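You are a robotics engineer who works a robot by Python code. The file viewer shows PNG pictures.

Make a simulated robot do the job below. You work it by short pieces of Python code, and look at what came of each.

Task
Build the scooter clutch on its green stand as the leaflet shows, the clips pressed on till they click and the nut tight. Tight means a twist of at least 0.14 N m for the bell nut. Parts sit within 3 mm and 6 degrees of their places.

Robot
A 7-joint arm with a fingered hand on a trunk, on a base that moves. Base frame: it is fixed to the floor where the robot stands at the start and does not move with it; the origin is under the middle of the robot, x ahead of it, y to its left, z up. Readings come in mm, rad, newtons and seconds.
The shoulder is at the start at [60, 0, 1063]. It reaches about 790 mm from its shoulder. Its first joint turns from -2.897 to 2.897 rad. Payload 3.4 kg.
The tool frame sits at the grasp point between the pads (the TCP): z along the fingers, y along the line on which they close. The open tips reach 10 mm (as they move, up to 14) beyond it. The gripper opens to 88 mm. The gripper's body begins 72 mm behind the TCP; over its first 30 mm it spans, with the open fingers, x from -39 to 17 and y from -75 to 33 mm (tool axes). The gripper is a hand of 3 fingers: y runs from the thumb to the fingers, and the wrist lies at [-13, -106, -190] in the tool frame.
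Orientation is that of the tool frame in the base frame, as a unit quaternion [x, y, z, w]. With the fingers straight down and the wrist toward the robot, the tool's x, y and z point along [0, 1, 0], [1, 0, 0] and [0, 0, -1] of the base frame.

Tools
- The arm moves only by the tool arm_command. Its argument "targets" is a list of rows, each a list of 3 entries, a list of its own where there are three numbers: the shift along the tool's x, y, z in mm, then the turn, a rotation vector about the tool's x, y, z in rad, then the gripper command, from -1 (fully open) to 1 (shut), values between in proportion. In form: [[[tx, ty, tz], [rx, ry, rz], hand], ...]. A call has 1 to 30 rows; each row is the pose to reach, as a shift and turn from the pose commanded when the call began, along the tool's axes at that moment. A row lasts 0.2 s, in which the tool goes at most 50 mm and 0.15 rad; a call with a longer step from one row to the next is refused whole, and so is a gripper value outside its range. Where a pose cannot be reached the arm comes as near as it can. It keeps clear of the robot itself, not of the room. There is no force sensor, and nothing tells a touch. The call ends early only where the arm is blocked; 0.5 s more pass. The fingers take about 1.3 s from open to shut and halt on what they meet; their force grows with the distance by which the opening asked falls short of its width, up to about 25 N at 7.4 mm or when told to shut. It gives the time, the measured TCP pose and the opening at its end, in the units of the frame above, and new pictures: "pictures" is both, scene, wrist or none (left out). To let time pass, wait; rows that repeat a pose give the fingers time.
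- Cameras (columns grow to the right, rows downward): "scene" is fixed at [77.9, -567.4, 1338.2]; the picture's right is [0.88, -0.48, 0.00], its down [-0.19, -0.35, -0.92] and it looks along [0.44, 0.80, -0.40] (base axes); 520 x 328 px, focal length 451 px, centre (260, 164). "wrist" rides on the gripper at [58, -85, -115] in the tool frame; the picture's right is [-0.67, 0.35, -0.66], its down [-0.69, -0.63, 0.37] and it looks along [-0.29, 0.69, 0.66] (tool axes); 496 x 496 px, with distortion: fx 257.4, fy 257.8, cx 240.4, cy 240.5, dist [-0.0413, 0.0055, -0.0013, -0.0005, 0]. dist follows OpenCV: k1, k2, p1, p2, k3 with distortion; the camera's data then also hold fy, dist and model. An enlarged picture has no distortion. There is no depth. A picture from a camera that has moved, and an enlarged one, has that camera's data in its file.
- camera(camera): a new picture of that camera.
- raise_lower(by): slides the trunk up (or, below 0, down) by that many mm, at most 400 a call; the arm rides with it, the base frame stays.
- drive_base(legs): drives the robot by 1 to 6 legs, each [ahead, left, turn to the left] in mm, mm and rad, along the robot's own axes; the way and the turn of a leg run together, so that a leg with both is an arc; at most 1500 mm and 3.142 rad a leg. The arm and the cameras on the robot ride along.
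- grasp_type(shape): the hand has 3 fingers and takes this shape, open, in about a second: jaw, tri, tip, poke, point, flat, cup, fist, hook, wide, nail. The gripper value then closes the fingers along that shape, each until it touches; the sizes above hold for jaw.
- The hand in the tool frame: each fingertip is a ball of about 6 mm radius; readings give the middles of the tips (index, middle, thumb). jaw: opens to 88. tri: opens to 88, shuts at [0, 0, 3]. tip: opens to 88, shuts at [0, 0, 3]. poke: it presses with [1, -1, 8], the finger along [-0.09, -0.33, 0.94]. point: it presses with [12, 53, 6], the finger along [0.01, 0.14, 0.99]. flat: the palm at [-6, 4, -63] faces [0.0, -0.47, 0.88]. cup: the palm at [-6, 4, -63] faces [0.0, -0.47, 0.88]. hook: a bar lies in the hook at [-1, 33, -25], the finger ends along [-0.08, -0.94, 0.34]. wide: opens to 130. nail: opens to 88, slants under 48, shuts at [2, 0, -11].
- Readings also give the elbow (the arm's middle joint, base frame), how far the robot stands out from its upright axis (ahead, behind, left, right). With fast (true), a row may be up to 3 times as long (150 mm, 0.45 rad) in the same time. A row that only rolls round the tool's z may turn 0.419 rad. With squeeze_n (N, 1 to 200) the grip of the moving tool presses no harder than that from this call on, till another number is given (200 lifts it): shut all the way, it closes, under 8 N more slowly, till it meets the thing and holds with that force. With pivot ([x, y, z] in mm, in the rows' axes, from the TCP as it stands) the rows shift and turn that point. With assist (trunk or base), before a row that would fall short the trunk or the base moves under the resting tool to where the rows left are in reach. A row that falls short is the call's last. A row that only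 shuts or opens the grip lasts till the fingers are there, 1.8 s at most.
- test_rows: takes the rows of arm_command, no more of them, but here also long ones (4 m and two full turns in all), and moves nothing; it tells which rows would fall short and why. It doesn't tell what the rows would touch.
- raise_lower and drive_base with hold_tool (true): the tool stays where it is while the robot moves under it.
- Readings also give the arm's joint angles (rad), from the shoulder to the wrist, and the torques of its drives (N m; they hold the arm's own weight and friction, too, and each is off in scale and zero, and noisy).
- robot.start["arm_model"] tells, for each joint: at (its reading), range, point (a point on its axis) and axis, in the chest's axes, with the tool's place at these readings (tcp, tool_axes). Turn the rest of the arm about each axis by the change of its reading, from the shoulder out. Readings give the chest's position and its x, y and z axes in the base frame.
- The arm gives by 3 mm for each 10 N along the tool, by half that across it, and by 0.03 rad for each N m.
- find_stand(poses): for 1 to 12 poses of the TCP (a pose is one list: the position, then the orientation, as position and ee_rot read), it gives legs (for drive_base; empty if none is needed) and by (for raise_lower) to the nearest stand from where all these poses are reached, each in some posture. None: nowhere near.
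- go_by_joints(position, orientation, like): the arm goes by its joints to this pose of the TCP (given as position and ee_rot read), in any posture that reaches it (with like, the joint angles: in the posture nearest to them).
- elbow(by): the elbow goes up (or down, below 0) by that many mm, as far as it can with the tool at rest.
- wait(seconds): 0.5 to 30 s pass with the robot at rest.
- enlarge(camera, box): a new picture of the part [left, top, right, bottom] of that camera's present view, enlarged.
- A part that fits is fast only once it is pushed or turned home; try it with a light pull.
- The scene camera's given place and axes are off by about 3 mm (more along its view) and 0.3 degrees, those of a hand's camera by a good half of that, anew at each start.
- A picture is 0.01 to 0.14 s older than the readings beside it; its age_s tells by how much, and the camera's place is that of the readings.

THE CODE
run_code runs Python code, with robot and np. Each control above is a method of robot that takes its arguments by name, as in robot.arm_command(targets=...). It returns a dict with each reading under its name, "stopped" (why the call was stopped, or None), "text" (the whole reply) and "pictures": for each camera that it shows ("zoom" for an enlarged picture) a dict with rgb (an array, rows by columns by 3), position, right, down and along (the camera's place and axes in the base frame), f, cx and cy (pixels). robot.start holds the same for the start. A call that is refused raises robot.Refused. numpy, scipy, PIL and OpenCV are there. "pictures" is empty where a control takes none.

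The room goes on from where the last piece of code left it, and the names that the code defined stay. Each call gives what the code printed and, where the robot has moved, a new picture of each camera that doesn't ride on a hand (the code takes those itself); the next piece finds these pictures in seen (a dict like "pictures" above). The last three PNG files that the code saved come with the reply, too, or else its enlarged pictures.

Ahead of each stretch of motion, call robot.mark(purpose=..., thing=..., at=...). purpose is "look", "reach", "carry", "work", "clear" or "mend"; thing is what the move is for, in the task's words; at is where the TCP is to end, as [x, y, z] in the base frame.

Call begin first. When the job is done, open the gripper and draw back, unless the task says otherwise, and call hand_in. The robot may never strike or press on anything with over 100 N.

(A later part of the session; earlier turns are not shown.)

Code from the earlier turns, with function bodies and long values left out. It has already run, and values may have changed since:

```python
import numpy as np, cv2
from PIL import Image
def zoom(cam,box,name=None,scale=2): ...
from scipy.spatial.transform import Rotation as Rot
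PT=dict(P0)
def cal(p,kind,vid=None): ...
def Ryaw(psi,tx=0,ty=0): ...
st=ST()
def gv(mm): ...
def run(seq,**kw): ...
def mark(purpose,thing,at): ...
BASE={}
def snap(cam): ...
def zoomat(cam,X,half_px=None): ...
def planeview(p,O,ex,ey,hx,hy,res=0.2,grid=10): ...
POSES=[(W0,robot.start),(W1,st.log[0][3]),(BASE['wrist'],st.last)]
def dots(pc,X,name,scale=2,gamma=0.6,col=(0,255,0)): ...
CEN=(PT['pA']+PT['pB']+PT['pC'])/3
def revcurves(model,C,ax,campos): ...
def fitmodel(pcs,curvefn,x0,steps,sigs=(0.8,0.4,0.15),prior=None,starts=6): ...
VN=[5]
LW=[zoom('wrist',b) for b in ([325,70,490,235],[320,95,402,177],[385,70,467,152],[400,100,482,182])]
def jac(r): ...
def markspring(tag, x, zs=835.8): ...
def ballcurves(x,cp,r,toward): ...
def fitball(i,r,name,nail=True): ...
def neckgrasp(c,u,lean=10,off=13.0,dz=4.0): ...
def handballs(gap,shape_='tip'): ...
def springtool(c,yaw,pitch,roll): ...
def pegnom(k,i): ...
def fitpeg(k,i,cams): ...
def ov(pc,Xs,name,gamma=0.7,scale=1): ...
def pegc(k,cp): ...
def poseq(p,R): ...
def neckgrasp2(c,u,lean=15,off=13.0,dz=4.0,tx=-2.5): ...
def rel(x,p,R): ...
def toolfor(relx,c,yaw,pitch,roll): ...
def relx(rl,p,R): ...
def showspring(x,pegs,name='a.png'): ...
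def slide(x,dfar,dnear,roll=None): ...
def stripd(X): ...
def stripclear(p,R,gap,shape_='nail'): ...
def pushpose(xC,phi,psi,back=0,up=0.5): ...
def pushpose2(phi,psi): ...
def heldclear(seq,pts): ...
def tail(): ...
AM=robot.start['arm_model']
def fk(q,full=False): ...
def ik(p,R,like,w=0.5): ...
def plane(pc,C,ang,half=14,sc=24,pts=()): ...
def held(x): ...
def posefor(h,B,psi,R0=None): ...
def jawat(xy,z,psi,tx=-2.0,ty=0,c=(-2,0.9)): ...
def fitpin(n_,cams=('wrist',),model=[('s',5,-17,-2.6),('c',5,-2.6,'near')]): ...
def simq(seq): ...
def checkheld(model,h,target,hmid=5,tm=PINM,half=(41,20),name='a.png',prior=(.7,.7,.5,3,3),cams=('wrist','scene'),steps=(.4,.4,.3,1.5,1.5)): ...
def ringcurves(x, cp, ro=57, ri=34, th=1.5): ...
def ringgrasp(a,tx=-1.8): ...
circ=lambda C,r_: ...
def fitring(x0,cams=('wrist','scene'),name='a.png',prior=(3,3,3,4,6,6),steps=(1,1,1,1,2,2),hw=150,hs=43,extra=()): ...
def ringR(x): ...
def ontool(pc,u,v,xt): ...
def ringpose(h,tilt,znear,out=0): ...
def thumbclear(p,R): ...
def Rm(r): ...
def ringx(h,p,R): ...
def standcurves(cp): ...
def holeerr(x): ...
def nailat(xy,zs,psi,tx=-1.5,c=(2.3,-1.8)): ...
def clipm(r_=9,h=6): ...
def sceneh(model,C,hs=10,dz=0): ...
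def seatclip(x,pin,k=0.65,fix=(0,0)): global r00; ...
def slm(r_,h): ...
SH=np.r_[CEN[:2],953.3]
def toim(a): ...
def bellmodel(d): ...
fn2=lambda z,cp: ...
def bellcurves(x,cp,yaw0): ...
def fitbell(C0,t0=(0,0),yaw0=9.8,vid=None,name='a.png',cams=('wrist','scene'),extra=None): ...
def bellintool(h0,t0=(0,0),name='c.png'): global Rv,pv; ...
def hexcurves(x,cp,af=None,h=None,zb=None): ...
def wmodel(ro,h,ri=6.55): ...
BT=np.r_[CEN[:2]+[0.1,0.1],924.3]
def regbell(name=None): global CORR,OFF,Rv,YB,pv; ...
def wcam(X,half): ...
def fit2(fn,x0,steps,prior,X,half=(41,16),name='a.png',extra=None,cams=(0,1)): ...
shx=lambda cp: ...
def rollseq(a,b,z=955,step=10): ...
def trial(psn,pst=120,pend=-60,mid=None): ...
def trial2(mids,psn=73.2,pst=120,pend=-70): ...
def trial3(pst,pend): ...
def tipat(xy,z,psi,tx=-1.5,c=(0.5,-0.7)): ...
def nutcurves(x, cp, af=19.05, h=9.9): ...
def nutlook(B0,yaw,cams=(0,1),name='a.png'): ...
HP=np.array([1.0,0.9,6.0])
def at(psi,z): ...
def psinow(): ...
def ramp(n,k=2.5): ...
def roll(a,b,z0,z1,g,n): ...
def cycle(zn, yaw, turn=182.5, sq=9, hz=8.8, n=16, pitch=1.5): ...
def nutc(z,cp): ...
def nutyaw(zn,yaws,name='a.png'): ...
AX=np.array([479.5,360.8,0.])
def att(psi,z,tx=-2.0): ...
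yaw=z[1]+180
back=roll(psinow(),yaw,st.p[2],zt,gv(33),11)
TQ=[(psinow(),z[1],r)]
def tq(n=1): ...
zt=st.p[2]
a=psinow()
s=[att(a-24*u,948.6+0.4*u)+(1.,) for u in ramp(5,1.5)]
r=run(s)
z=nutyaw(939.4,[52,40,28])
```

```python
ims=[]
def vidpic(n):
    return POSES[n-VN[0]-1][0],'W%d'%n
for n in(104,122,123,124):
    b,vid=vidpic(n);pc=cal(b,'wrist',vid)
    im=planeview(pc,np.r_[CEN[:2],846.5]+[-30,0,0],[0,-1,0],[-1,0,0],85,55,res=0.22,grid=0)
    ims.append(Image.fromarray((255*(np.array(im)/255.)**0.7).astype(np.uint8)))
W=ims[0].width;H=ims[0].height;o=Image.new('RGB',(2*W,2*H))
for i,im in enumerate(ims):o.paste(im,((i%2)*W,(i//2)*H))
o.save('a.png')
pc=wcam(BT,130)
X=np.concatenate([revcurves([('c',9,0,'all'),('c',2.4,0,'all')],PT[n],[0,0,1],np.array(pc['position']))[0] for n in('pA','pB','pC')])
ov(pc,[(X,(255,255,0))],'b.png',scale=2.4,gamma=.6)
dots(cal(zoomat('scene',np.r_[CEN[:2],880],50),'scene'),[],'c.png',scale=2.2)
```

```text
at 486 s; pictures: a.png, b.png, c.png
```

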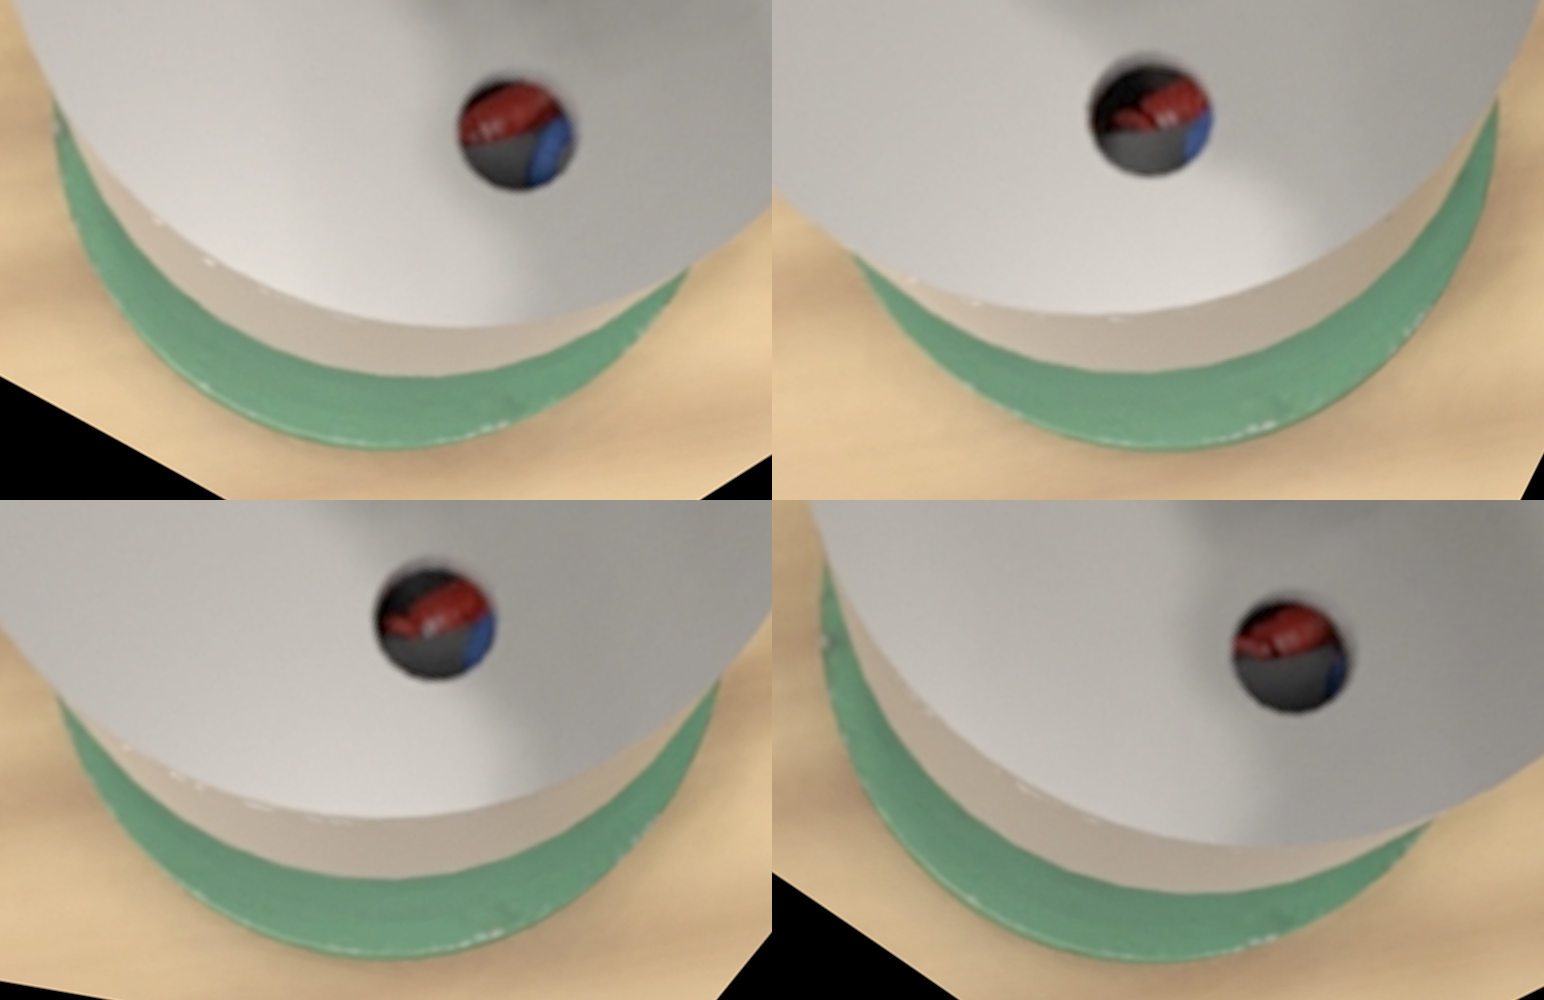

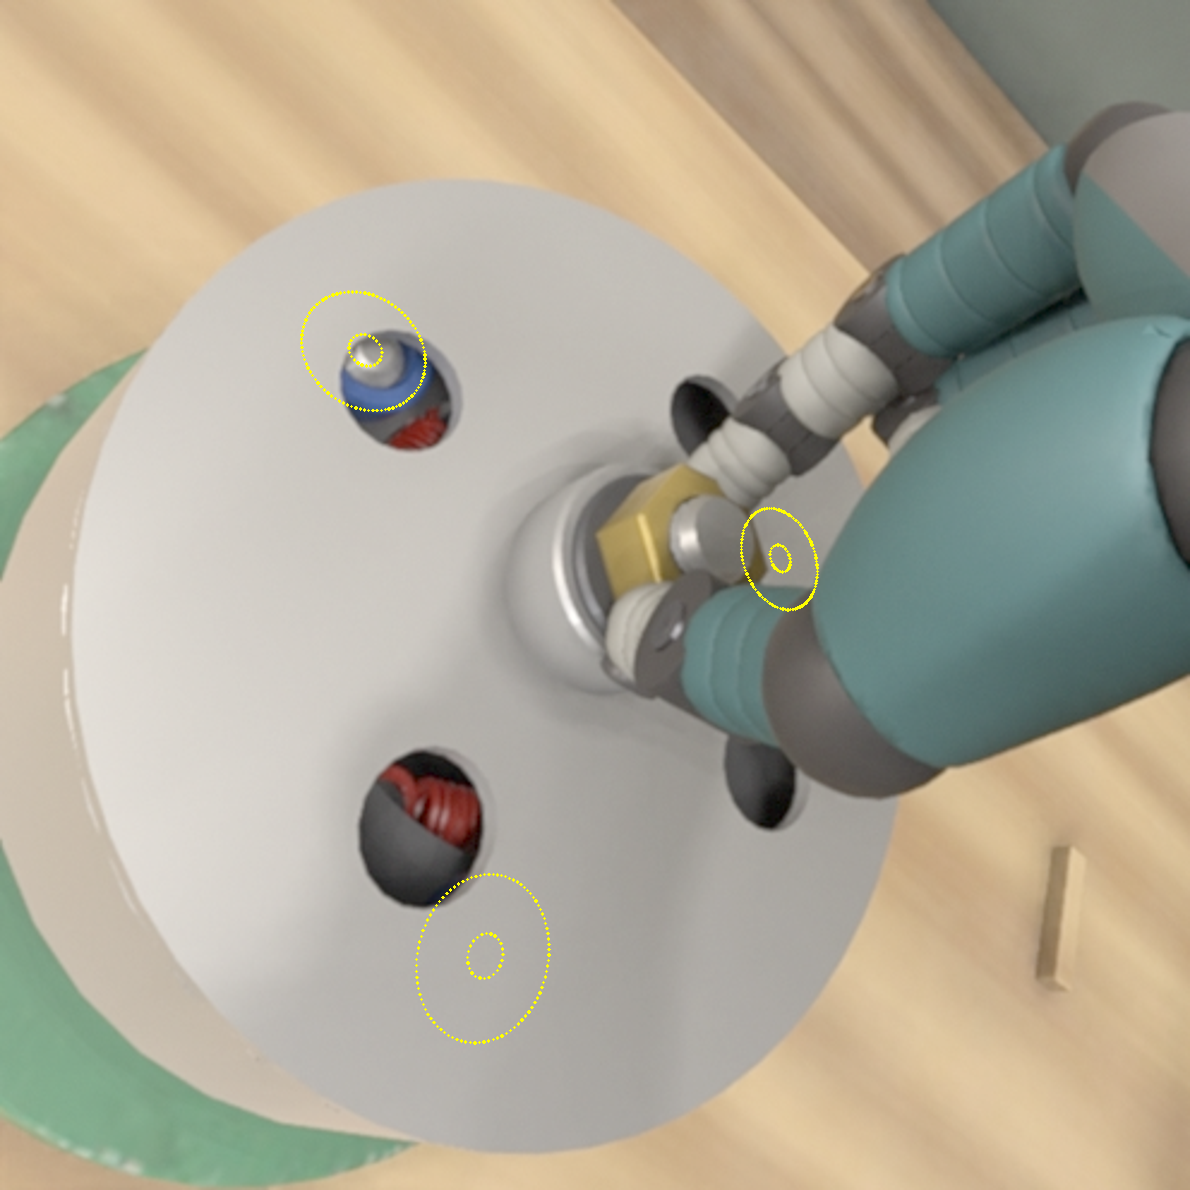

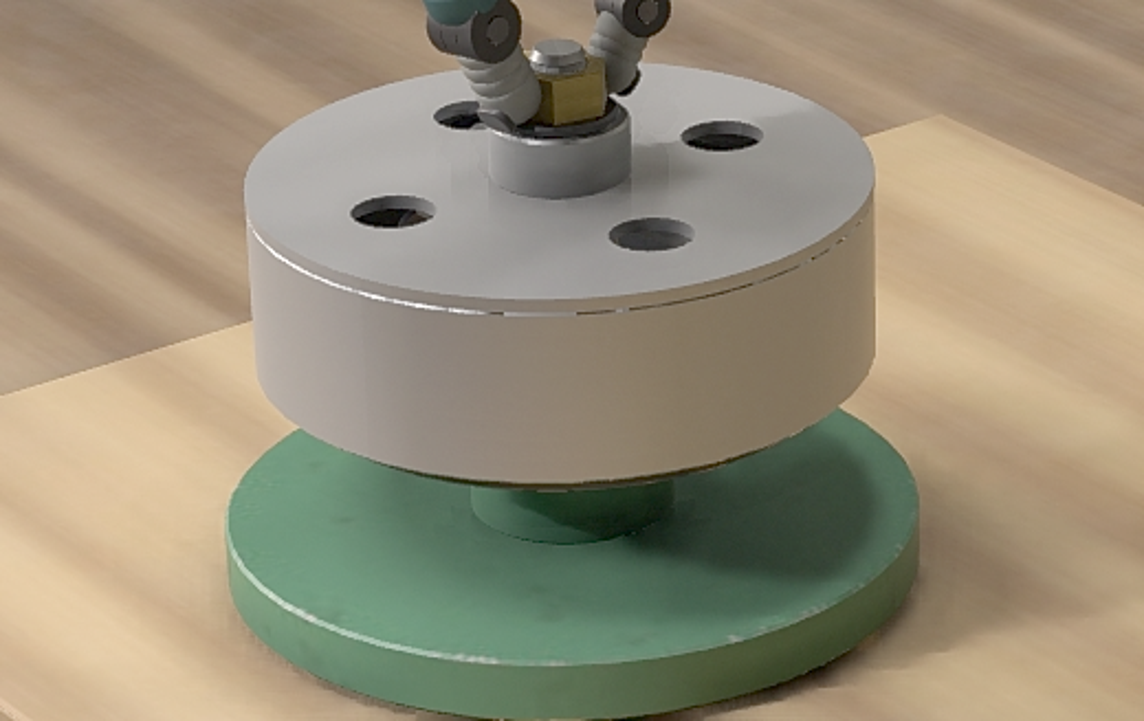

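```python
def frames(q):
    R=np.eye(3);t=np.zeros(3);A=[];P=[];Rs=[]
    for i in range(7):
        a=np.array(AM['axis'][i]);a=a/np.linalg.norm(a);p=np.array(AM['point'][i]);A.append(R@a);P.append((R@p+t)/1000)
        Ri=Rot.from_rotvec(a*(q[i]-AM['at'][i])).as_matrix();t=t+R@(p-Ri@p);R=R@Ri;Rs.append(R)
    return A,P,Rs
def feats(q,j):
    A,P,Rs=frames(q);g=np.array([0,0,1.]);f=[]
    for k in range(j,7): f+=[A[j]@np.cross(Rs[k][:,c],g) for c in range(3)]
    return f+[1.]
L=[l[3] for l in st.log];Qs=np.array([l['joint angles'] for l in L]);Ts=np.array([l['joint torques'] for l in L])
dq=np.vstack([np.zeros(7),np.diff(Qs,axis=0)])
fitc={};sig=np.zeros(7);use=np.arange(len(L))<len(L)-3
def X_(i,j): return feats(Qs[i],j)+[np.tanh(dq[i,j]/0.01)]
res=np.zeros_like(Ts)
for j in range(7):
    X=np.array([X_(i,j) for i in range(len(L))]);w=use*1.
    for it in range(12):
        c=np.linalg.solve((X*w[:,None]).T@X+1e-3*np.eye(X.shape[1]),(X*w[:,None]).T@Ts[:,j]);e=Ts[:,j]-X@c;s=1.48*np.median(abs(e[use]));w=use/(1+(e/(2*s))**2)
    fitc[j]=c;sig[j]=s;res[:,j]=e
print('sigma',np.round(sig,3),'friction',[round(fitc[j][-1],3) for j in range(7)])
def est(r,e,mxy=0.06):
    J=jac(r);A=np.vstack([J/sig[:,None],np.c_[np.zeros((2,3)),np.eye(2)/mxy,np.zeros(2)]]);b=np.r_[e/sig,0,0]
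    C=np.linalg.inv(A.T@A);return C@A.T@b,np.sqrt(np.diag(C))
for i in range(len(L)-22,len(L)):
    w_,s_=est(L[i],res[i]);print(L[i]['clock'],'hand applies F',np.round(w_[:3],1),'Mz %.3f +- %.3f'%(w_[5],s_[5]),'res',np.round(res[i,4:],2))
```

```text
sigma [0.43 0.47 0.26 0.34 0.05 0.08 0.04] friction [np.float64(0.034), np.float64(0.104), np.float64(0.033), np.float64(-0.071), np.float64(0.004), np.float64(0.009), np.float64(0.006)]
387.0 hand applies F [0.4 0.1 1.5] Mz 0.008 +- 0.082 res [0.04 0.07 0.01]
391.5 hand applies F [-0.2 -0.1 -0.9] Mz -0.014 +- 0.064 res [-0.04  0.02  0.03]
393.0 hand applies F [-0.2 -0.2 -0.6] Mz 0.002 +- 0.063 res [-0.03  0.08  0.05]
398.3 hand applies F [0.  0.1 0.7] Mz -0.035 +- 0.070 res [ 0.01 -0.06  0.  ]
401.8 hand applies F [-0.  -0.1  0.2] Mz 0.062 +- 0.070 res [ 0.02 -0.   -0.04]
403.8 hand applies F [0.  0.  0.3] Mz 0.009 +- 0.071 res [0.03 0.01 0.01]
405.2 hand applies F [0.1 0.1 0.2] Mz 0.031 +- 0.070 res [-0.02  0.09  0.01]
408.1 hand applies F [ 0.1 -0.  -0.6] Mz 0.041 +- 0.059 res [-0.01  0.06  0.  ]
409.1 hand applies F [ 0.  -0.2 -1.2] Mz -0.012 +- 0.059 res [ 0.02 -0.06 -0.03]
409.8 hand applies F [-0.  -0.1 -1. ] Mz -0.001 +- 0.059 res [-0.01 -0.04 -0.03]
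410.5 hand applies F [-0.  -0.1 -1.9] Mz 0.027 +- 0.059 res [-0.09 -0.01 -0.04]
415.4 hand applies F [-0.4 -0.  -3.2] Mz 0.077 +- 0.061 res [ 0.16 -0.23  0.06]
424.0 hand applies F [-0.1 -0.5 -2.2] Mz 0.182 +- 0.059 res [ 0.53 -0.3   0.02]
432.1 hand applies F [-0.3 -0.4  0.8] Mz 0.266 +- 0.059 res [-0.06 -0.48  0.12]
440.6 hand applies F [-0.4 -0.6  0.4] Mz 0.349 +- 0.060 res [ 0.02 -0.64  0.15]
449.1 hand applies F [-0.3 -0.3 -0.9] Mz 0.185 +- 0.060 res [ 0.15 -0.29  0.07]
457.6 hand applies F [-0.4 -0.2  0.4] Mz 0.211 +- 0.060 res [-0.23 -0.41  0.12]
466.1 hand applies F [-0.3 -0.5 -0.7] Mz 0.268 +- 0.060 res [ 0.2  -0.46  0.09]
474.5 hand applies F [-0.6 -0.5 -0.2] Mz 0.404 +- 0.059 res [-0.06 -0.75  0.16]
482.4 hand applies F [-0.3  1.   0.5] Mz -0.945 +- 0.167 res [-0.14  0.25  0.08]
484.3 hand applies F [0.5 0.3 0.2] Mz -0.156 +- 0.156 res [0.12 0.49 0.11]
485.8 hand applies F [0.5 0.2 1. ] Mz -0.455 +- 0.086 res [0.27 0.5  0.25]
at 486 s; pictures: none, as the robot has not moved
```

```python
def jac(r):
    q=r['joint angles'];A,P,Rs=frames(q);tcp=(fk(q)[0]-np.array(st.last['chest position'])-[0,0,4])/1000
    return np.array([np.r_[np.cross(A[i],tcp-P[i]),A[i]] for i in range(7)])
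for i in range(len(L)-34,len(L)):
    w_,s_=est(L[i],res[i]);print(L[i]['clock'],'hand applies F',np.round(w_[:3],1),'Mz %.3f +- %.3f'%(w_[5],s_[5]),'res',np.round(res[i,4:],2))
```

```text
359.4 hand applies F [ 0.9 -0.5  1.8] Mz -0.016 +- 0.062 res [-0.04 -0.28  0.  ]
361.2 hand applies F [ 0.1 -0.1  6.8] Mz 0.030 +- 0.062 res [ 0.14 -0.68  0.03]
363.4 hand applies F [-0.1  0.1 -0.1] Mz -0.004 +- 0.062 res [0.01 0.02 0.01]
366.4 hand applies F [ 0.7 -1.5 -0.6] Mz -0.073 +- 0.062 res [-0.19 -0.   -0.01]
367.6 hand applies F [-0.9 -0.3  7.5] Mz 0.079 +- 0.062 res [ 0.24 -0.57 -0.  ]
371.1 hand applies F [-0.7 -0.6  7.7] Mz 0.064 +- 0.062 res [ 0.1  -0.68  0.  ]
372.4 hand applies F [0.7 0.3 5.8] Mz 0.049 +- 0.061 res [-0.01 -0.78  0.  ]
373.5 hand applies F [0.7 0.4 5.7] Mz -0.041 +- 0.061 res [-0.05 -0.75  0.08]
375.1 hand applies F [0.4 0.3 4.2] Mz 0.043 +- 0.061 res [ 0.04 -0.57 -0.01]
380.2 hand applies F [ 2.1  0.6 -3.6] Mz -0.037 +- 0.051 res [ 0.1  -0.03 -0.01]
383.1 hand applies F [-1.6 -0.6  3. ] Mz -0.054 +- 0.051 res [ 0.07 -0.01  0.03]
385.8 hand applies F [-1.7 -0.9  2.1] Mz -0.009 +- 0.051 res [ 0.07  0.03 -0.01]
387.0 hand applies F [-3. -1.  5.] Mz -0.015 +- 0.051 res [0.04 0.07 0.01]
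391.5 hand applies F [ 0.4  0.5 -0.5] Mz -0.033 +- 0.056 res [-0.04  0.02  0.03]
393.0 hand applies F [ 0.7  0.6 -0.7] Mz -0.035 +- 0.054 res [-0.03  0.08  0.05]
398.3 hand applies F [0.1 0.  0.5] Mz -0.004 +- 0.057 res [ 0.01 -0.06  0.  ]
401.8 hand applies F [-0.1  0.   0.5] Mz 0.040 +- 0.057 res [ 0.02 -0.   -0.04]
403.8 hand applies F [-0.1 -0.   0.4] Mz -0.004 +- 0.057 res [0.03 0.01 0.01]
405.2 hand applies F [-0.2 -0.1  0.1] Mz 0.006 +- 0.057 res [-0.02  0.09  0.01]
408.1 hand applies F [-0.3  0.1 -0.6] Mz 0.007 +- 0.057 res [-0.01  0.06  0.  ]
409.1 hand applies F [-0.2  0.7 -1.1] Mz 0.015 +- 0.056 res [ 0.02 -0.06 -0.03]
409.8 hand applies F [-0.1  0.4 -0.9] Mz 0.023 +- 0.056 res [-0.01 -0.04 -0.03]
410.5 hand applies F [-0.3  0.4 -1.8] Mz 0.033 +- 0.056 res [-0.09 -0.01 -0.04]
415.4 hand applies F [ 1.5 -0.  -3.5] Mz -0.055 +- 0.055 res [ 0.16 -0.23  0.06]
424.0 hand applies F [-0.7  2.4 -1.4] Mz -0.031 +- 0.053 res [ 0.53 -0.3   0.02]
432.1 hand applies F [1.4 2.  1. ] Mz -0.059 +- 0.053 res [-0.06 -0.48  0.12]
440.6 hand applies F [2.  2.5 0.3] Mz -0.083 +- 0.053 res [ 0.02 -0.64  0.15]
449.1 hand applies F [-0.1  2.1  0.5] Mz -0.040 +- 0.053 res [ 0.15 -0.29  0.07]
457.6 hand applies F [2.2 0.8 0. ] Mz -0.047 +- 0.053 res [-0.23 -0.41  0.12]
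466.1 hand applies F [ 0.8  2.3 -0.2] Mz -0.048 +- 0.053 res [ 0.2  -0.46  0.09]
474.5 hand applies F [ 2.8  2.2 -0.5] Mz -0.066 +- 0.053 res [-0.06 -0.75  0.16]
482.4 hand applies F [-0.4 -3.1  1.4] Mz -0.188 +- 0.064 res [-0.14  0.25  0.08]
484.3 hand applies F [-2.6 -2.3  1.4] Mz -0.193 +- 0.062 res [0.12 0.49 0.11]
485.8 hand applies F [-1.5 -1.3  1. ] Mz -0.397 +- 0.057 res [0.27 0.5  0.25]
at 486 s; pictures: none, as the robot has not moved
```

```python
p=zoom('scene',[178,103,204,127]);dots(p,[],'a.png',scale=2.4,gamma=.8)
Image.fromarray(BASE['scene']['rgb']).resize((1040,656)).save('s.png')
# rectify the stored hand-camera picture of the top view
src=np.float32([[857,638],[1033,1267],[352,1369],[277,753]])/3
dst=np.float32([[0,0],[900,0],[900,640],[0,640]])
Hm=cv2.getPerspectiveTransform(src,dst)
w_=cv2.warpPerspective(LW[1]['rgb'],Hm,(900,640),flags=cv2.INTER_CUBIC)
Image.fromarray((255*(w_/255.)**0.55).astype(np.uint8)).resize((1350,960),Image.BICUBIC).save('b.png')
```

```text
at 486 s; pictures: a.png, s.png, b.png
```

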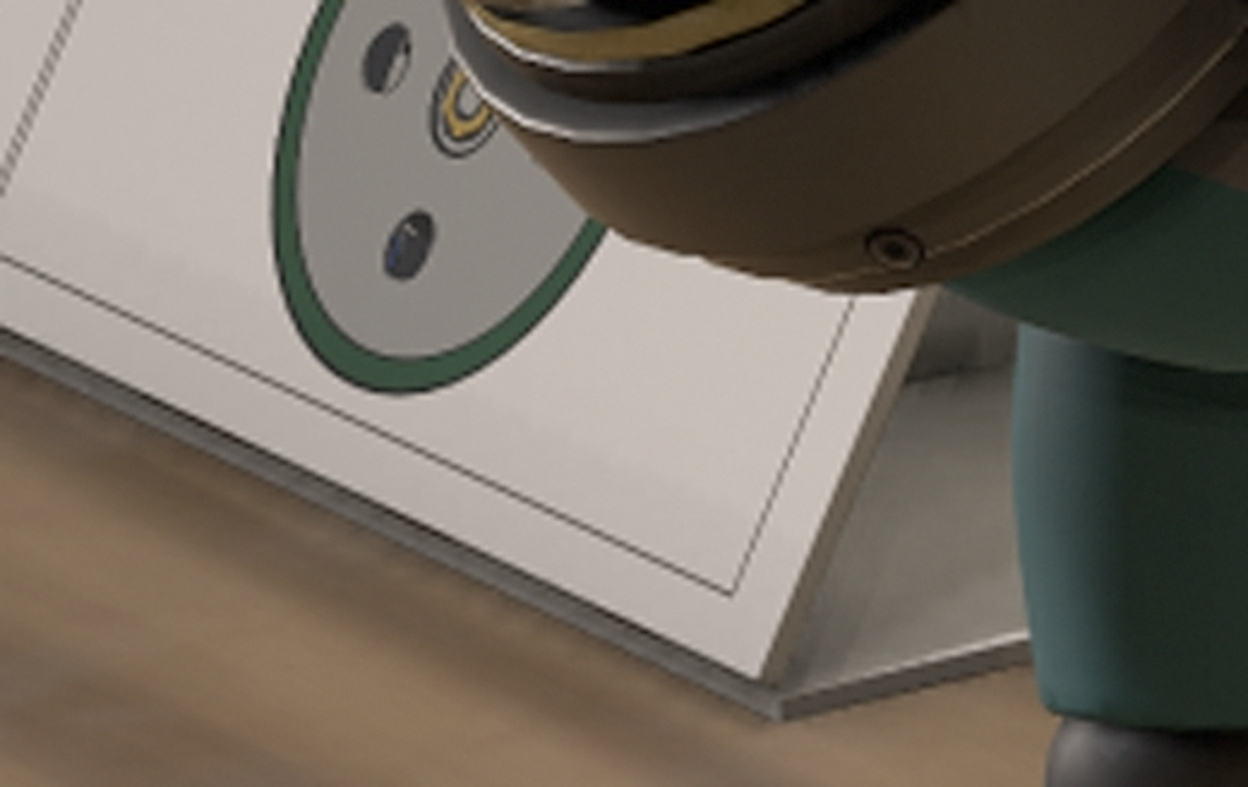

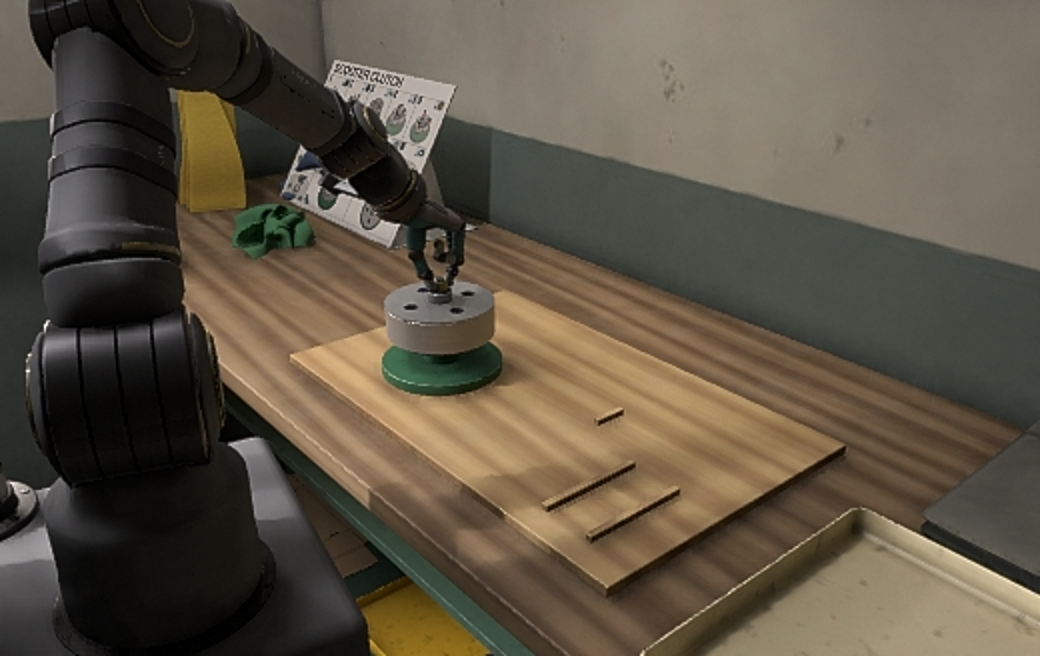

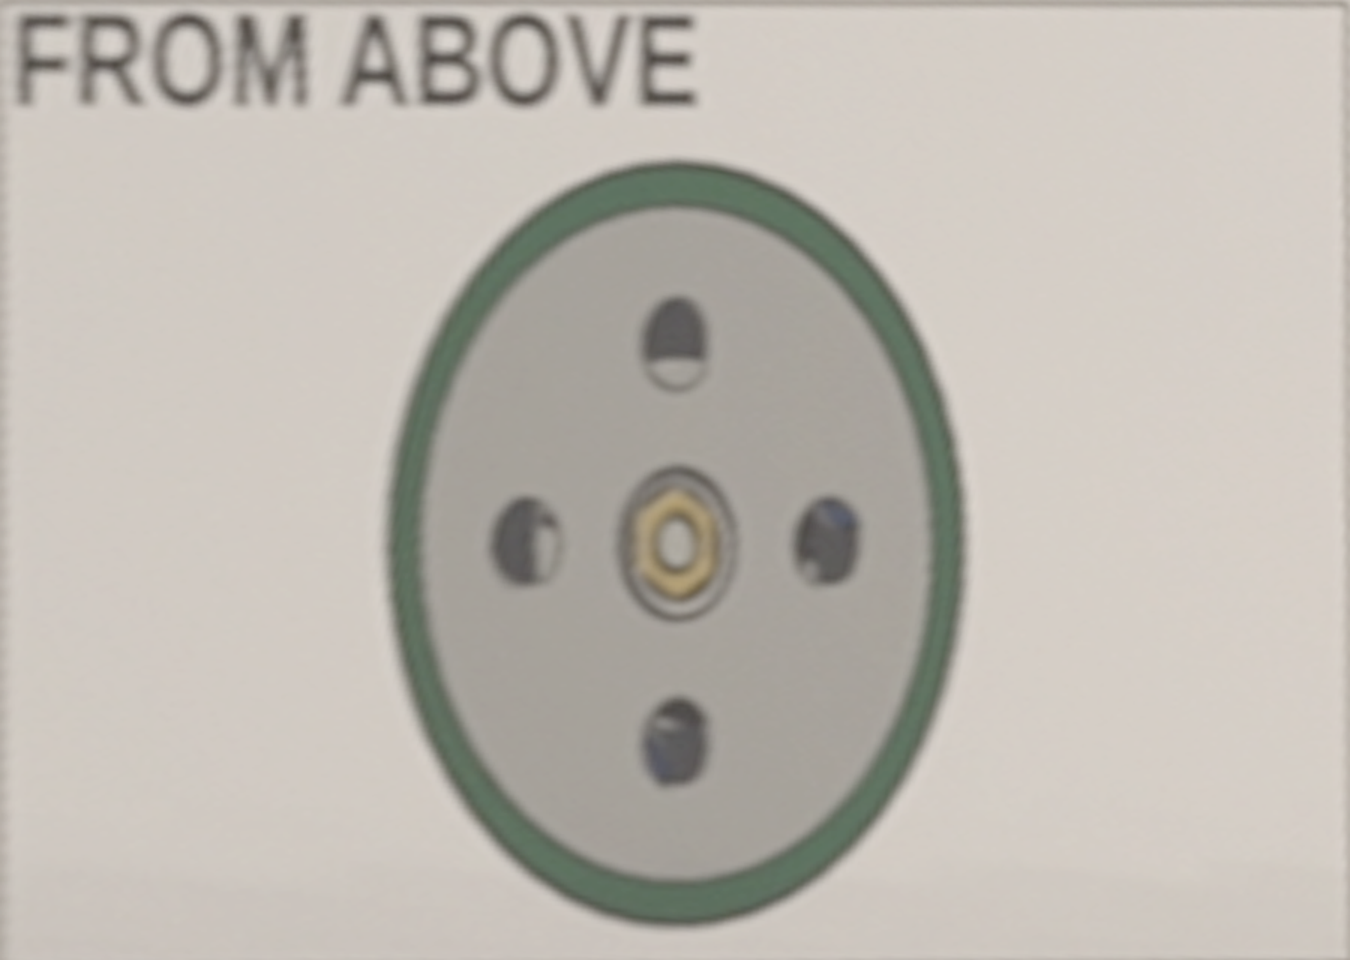

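```python
a=psinow()
ph,Rh=att(a,936.6,tx=-1.5)
mark('mend','bell',ph)
s=[(st.p,st.R,gv(41))]+[(st.p+(ph-st.p)*u,Rh,gv(41)) for u in(0.35,0.8,1.0)]
r=run(s);rfree=r
YB=5.0
z=nutyaw(939.4,[28,35],name='a.png')
def scenenut(y0,name=None):
    ps=cal(zoomat('scene',np.r_[SH[:2],943],12),'scene');rt=np.array(ps['right'])*[1,1,0]
    def fn(z,cp):
        C=np.r_[CEN[:2],0]+z[2]*rt;P,T=hexcurves([C[0],C[1],z[1]],np.array(cp),19.05,9.9,z[0])
        A=np.radians(z[1]+30+60*np.arange(7));V=C+10.9*np.c_[np.cos(A),np.sin(A),0*A];t=np.linspace(.12,.88,12)[:,None];Ps=[P];Ts=[T]
        for i in range(6):
            if (np.array(cp)-V[i])[:2]@(V[i]-C)[:2]>0.5*10.9*np.linalg.norm((np.array(cp)-V[i])[:2]): Ps.append(V[i]+[0,0,z[0]]+t*[0,0,9.4]);Ts.append(np.repeat([[0,0,1.]],12,0))
        return np.concatenate(Ps),np.concatenate(Ts)
    z,s=fitmodel([ps],fn,[939.4,y0,0],[.3,3,.2],prior=np.array([1.,20,1]),sigs=(.4,.2,.1));print('scene nut',z,s)
    if name: ov(ps,[(fn(z,ps['position'])[0],(0,255,0))],name,gamma=.55,scale=2)
    return z,ps
zs0,psN0=scenenut(28,'b.png')
```

```text
t 488.8 pos [477.0, 357.6, 937.6] err [-1.6  -2.05  1.03] rot err mrad [-3.77  4.62  3.73] gap 41.4 stopped None
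  tips [[-0.4, 27.7, 2.9], [-6.5, -3.0, -39.5], [0.5, -26.5, 2.0]] q [-1.412, 0.567, -0.653, 1.717, -0.26, 0.468, 0.976] tq [-0.33, -10.14, -2.24, -4.36, -0.18, -0.3, 0.09]
W125 {}
reg score 0.24 corr [-0.48 -0.01  2.11] bell yaw 2.1157425372012284 OFF [-1.22 -1.73  1.37]
nut z 940.41 yaw 27.4 lag 18.9 score 0.33
scene nut [939.63  27.74   0.24] 0.30329906976478266
at 489 s; pictures: scene, a.png, b.png
```

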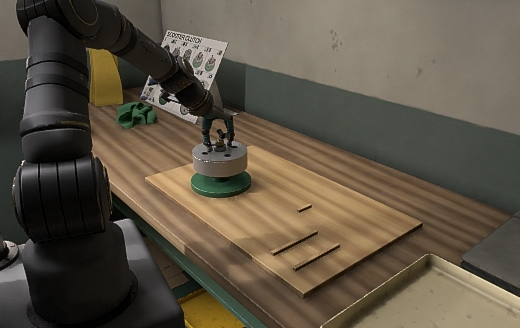

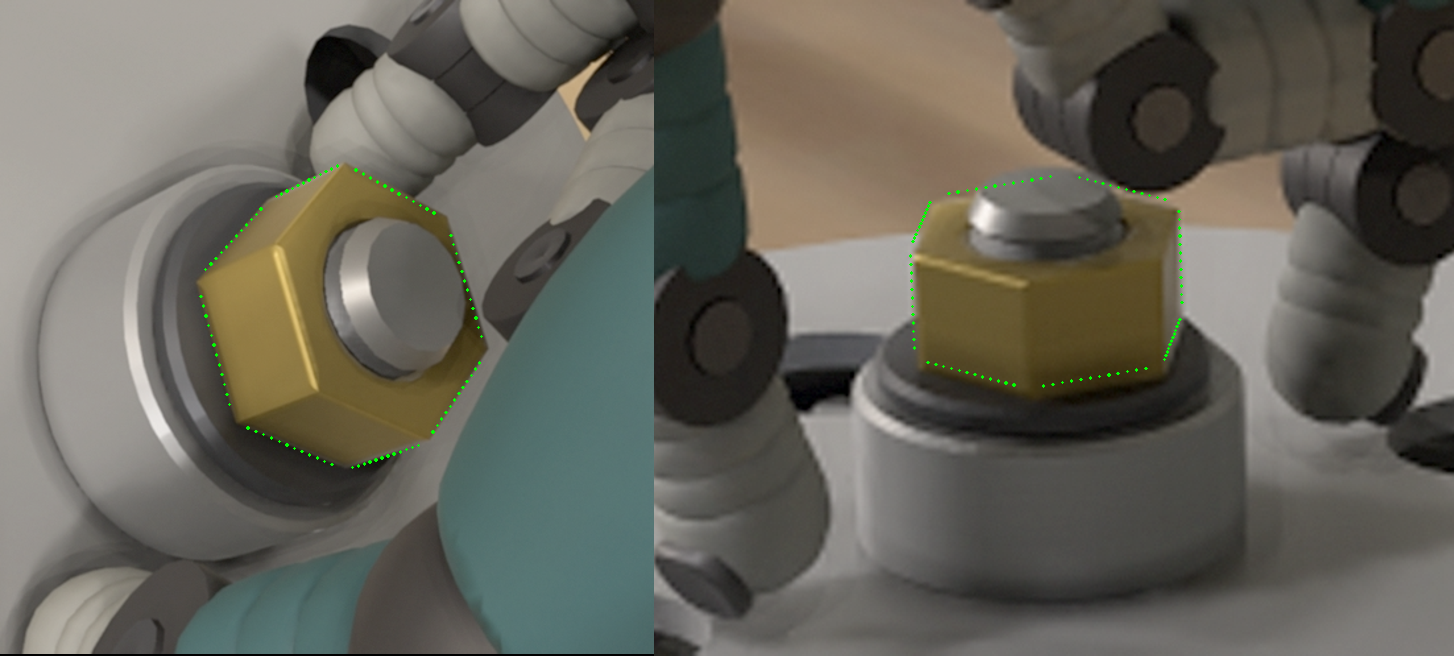

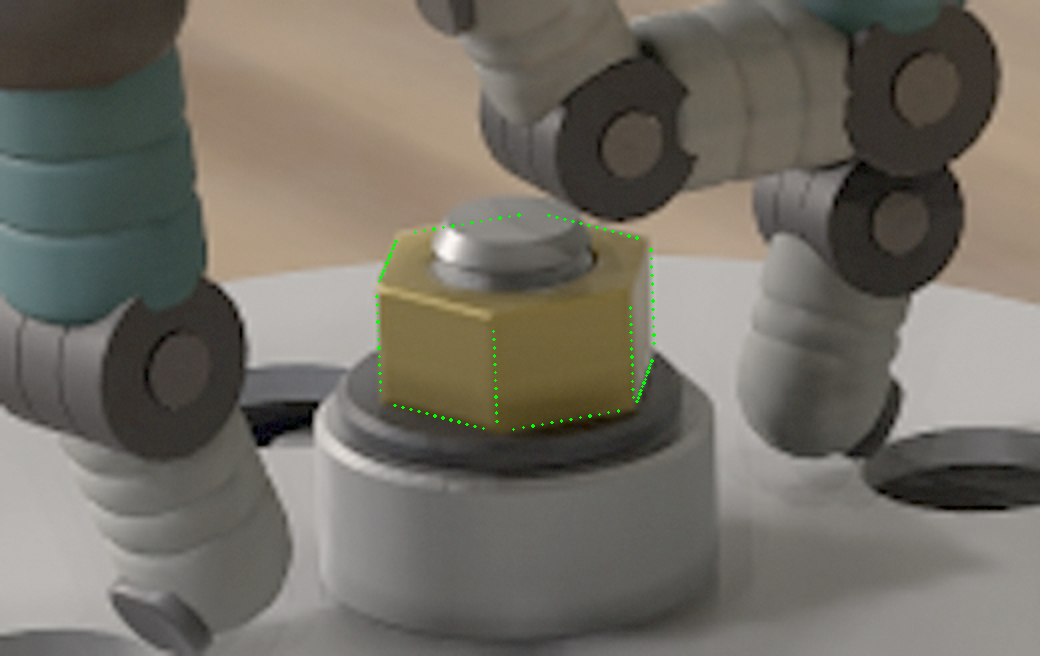

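```python
YB=3.0
xb=fitbell(BT,yaw0=YB,vid=st.vid,cams=('wrist',),name='c.png')
xs=fitbell(BT,yaw0=YB,cams=('scene',),name='b.png')
```

```text
bell [478.48 359.43 922.12] tilt [-0.03 -0.35] yaw 3.0870136140045785 0.25
bell [477.57 359.17 924.67] tilt [-0.12 -0.29] yaw 2.6195939481818837 0.32
at 489 s; pictures: c.png, b.png
```

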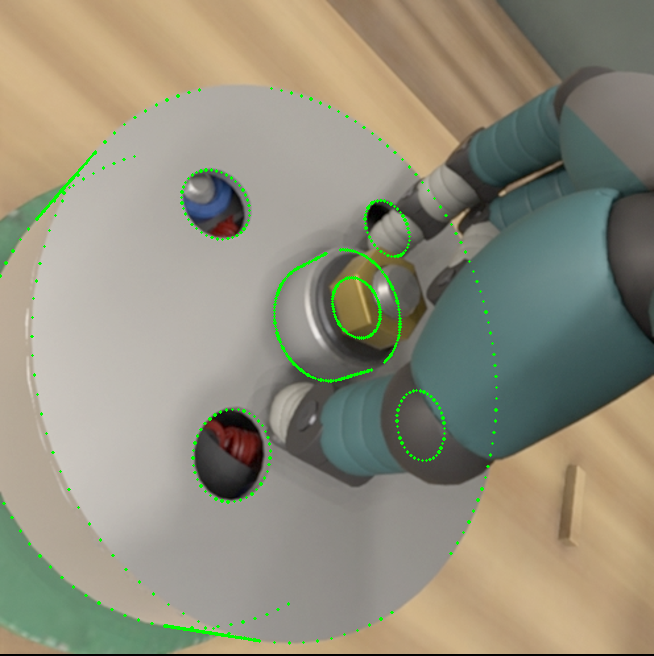

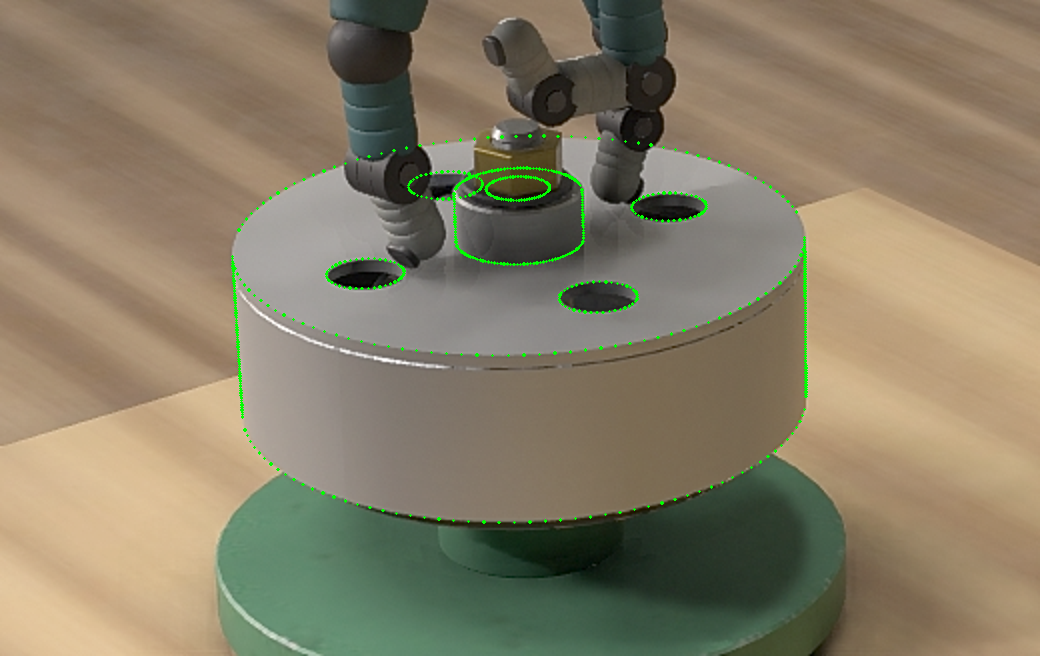

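```python
a=psinow()
s=[(st.p,st.R,1.)]*2+[att(a+10.5*u,936.6,tx=-1.5)+(1.,) for u in(0.25,0.7,1.0)]
mark('mend','bell',s[-1][0])
r=run(s,squeeze_n=11)
def wr(r,rprev):
    q=np.array(r['joint angles']);d=q-np.array(rprev['joint angles'])
    e=np.array([r['joint torques'][j]-np.array(feats(q,j)+[np.tanh(d[j]/0.01)])@fitc[j] for j in range(7)]);w_,s_=est(r,e);print('F',np.round(w_[:3],1),'Mz %.2f'%w_[5])
wr(r,rfree)
snap('scene');xs=fitbell(BT,yaw0=8,cams=('scene',),name='a.png');zs1,_=scenenut(28,'b.png')
```

```text
t 490.9 pos [477.5, 356.6, 937.1] err [-1.33 -2.91  0.53] rot err mrad [-5.47 -1.98 -1.47] gap 24.2 stopped None
  tips [[-0.4, 18.2, 3.7], [-6.3, -2.3, -47.0], [1.1, -17.7, 1.8]] q [-1.293, 0.503, -0.538, 1.772, -0.257, 0.353, 0.77] tq [0.13, -9.6, -0.8, -3.89, 0.03, -0.11, -0.01]
F [-1.8 -0.6 -0.5] Mz 0.05
bell [477.65 359.34 924.37] tilt [-0.02 -0.26] yaw 2.638230475859536 0.31
scene nut [939.48  27.26   0.16] 0.28265010360014853
at 491 s; pictures: scene, a.png, b.png
```

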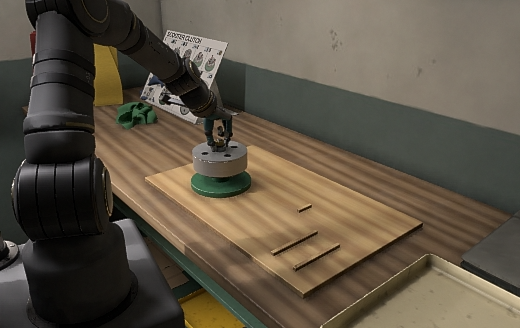

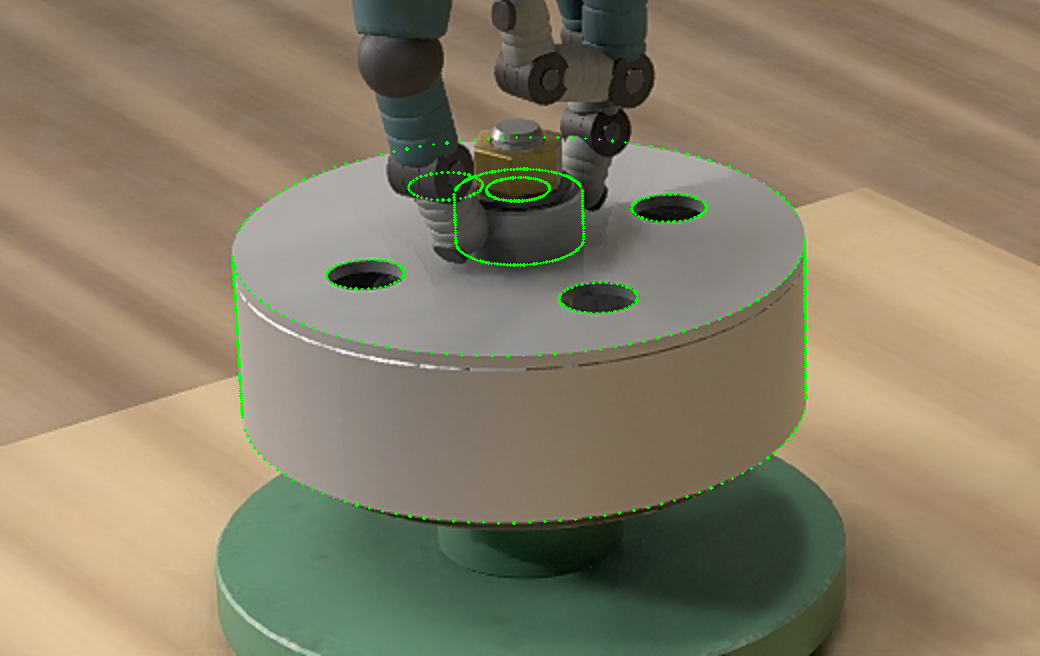

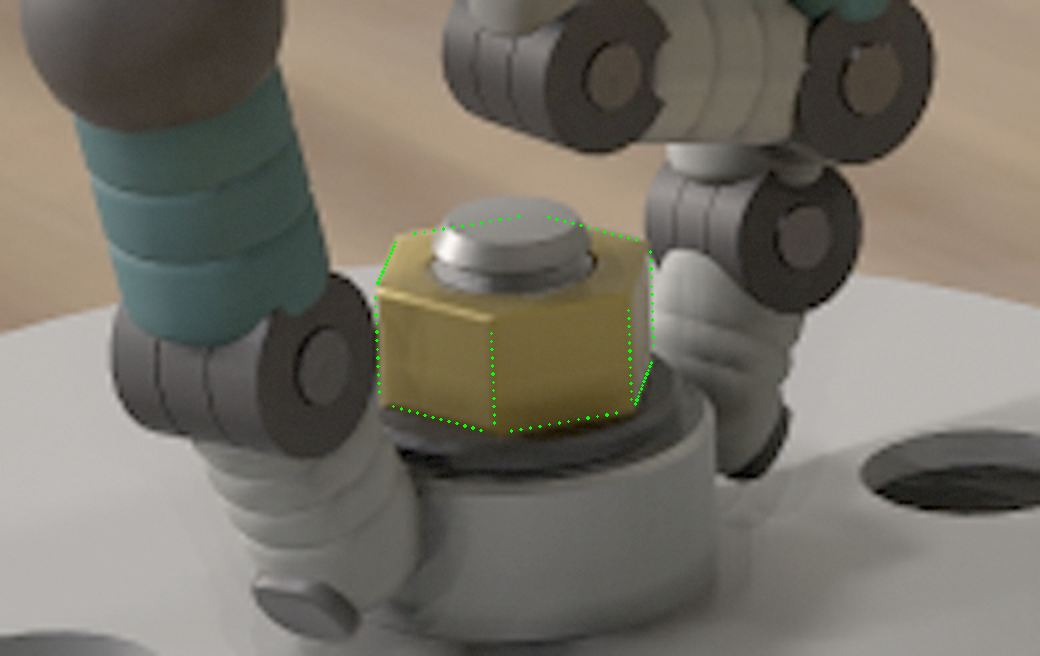

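```python
a=psinow();rp=r
s=[(st.p,st.R,1.)]+[att(a+12*u,936.6,tx=-1.5)+(1.,) for u in(0.25,0.65,1.0)]
mark('mend','bell',s[-1][0])
r=run(s,squeeze_n=22)
wr(r,rp)
snap('scene');xs=fitbell(BT,yaw0=6,cams=('scene',),name='a.png');zs1,_=scenenut(28,'b.png')
```

```text
t 492.2 pos [479.3, 357.6, 937.9] err [ 0.19 -1.8   1.33] rot err mrad [-6.71 -2.11  2.25] gap 21.8 stopped None
  tips [[0.5, 17.2, 2.3], [-7.2, -1.7, -49.1], [3.5, -17.0, 2.0]] q [-1.03, 0.442, -0.281, 1.796, -0.187, 0.276, 0.429] tq [-0.18, -11.08, 0.16, -5.61, 0.06, -0.86, 0.0]
F [-0.3  1.4  1.7] Mz 0.14
bell [477.51 359.04 924.49] tilt [ 0.   -0.21] yaw 3.593759993343384 0.31
scene nut [939.64  28.8    0.12] 0.24618443870751705
at 492 s; pictures: scene, a.png, b.png
```

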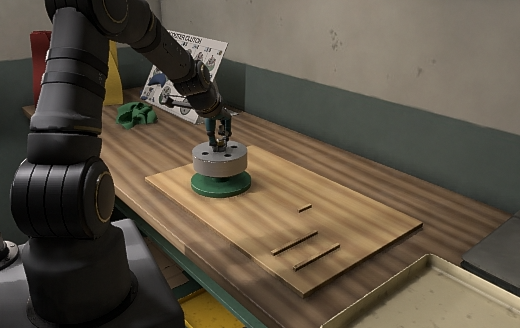

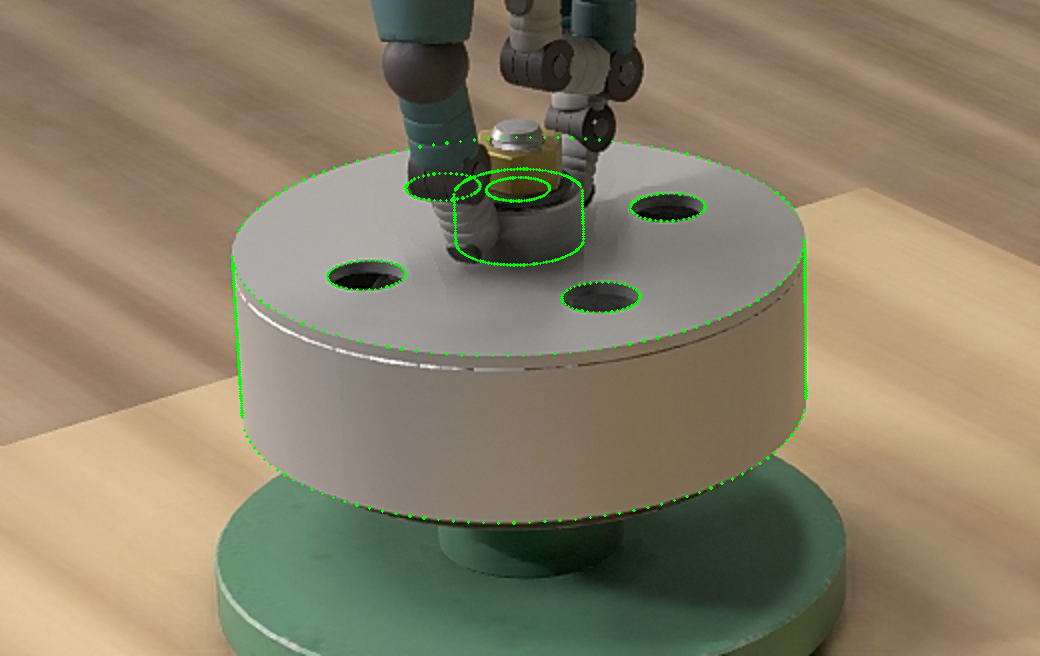

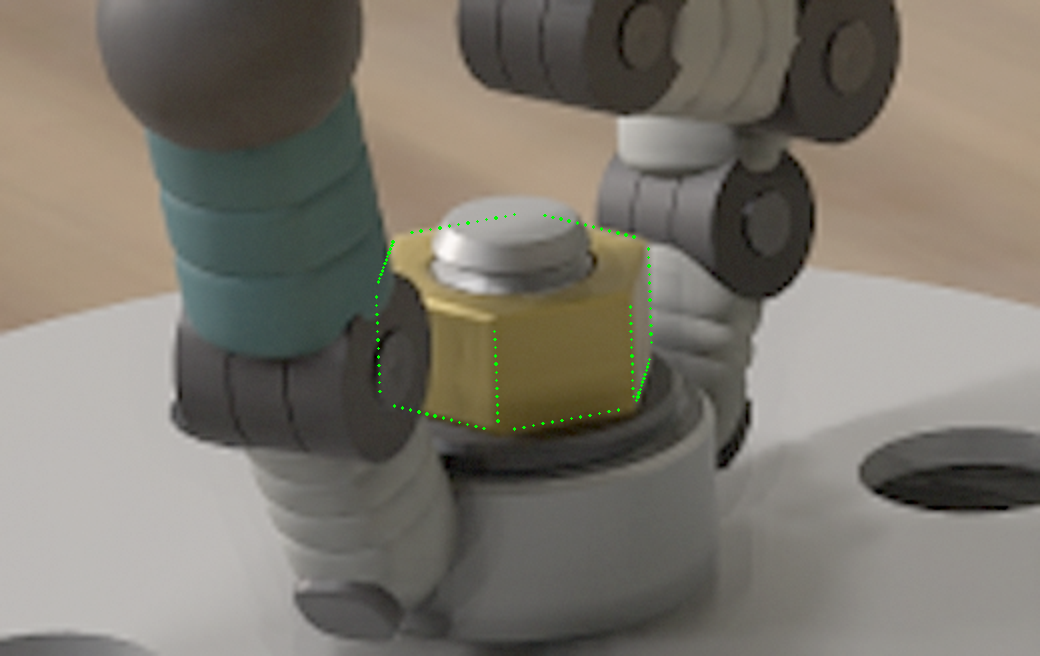

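```python
rp=r
pn,Rn=att(28.5,949.2,tx=-1.5)
s=[(st.p,st.R,gv(38))]+[(st.p+(pn-st.p)*u,Rn,g) for u,g in((0.45,gv(38)),(0.9,gv(36)),(1.0,gv(28)))]+[(pn,Rn,1.)]*2
s+=[att(28.5+32*u,949.2,tx=-1.5)+(1.,) for u in ramp(6,1.5)]
mark('mend','bell',s[-1][0])
r=run(s,squeeze_n=22)
wr(r,rp)
snap('scene');xs=fitbell(BT,yaw0=8,cams=('scene',),name='b.png');YB=8+xs[5]
z=nutyaw(939.5,[30,40,50,60])
```

```text
t 497.4 pos [481.1, 356.5, 949.3] err [ 1.25 -2.89  0.13] rot err mrad [-3.03  1.52 -2.73] gap 15.1 stopped None
  tips [[0.0, 12.6, 3.2], [-7.7, -1.8, -48.9], [5.9, -11.1, 2.1]] q [-0.267, 0.482, 0.471, 1.731, 0.148, 0.361, -0.552] tq [-1.89, -10.34, 4.68, -5.9, 0.46, -0.33, 0.01]
F [-2.5  3.4  3. ] Mz 0.29
bell [477.06 358.37 924.92] tilt [-0.02 -0.15] yaw 4.828295217724851 0.34
W126 {}
reg score 0.27 corr [ 0.04  0.34 -0.32] bell yaw 4.759573347678516 OFF [ 0.78 -2.89  0.6 ]
nut z 939.77 yaw 32.7 lag -27.8 score 0.18
at 497 s; pictures: scene, b.png, a.png
```

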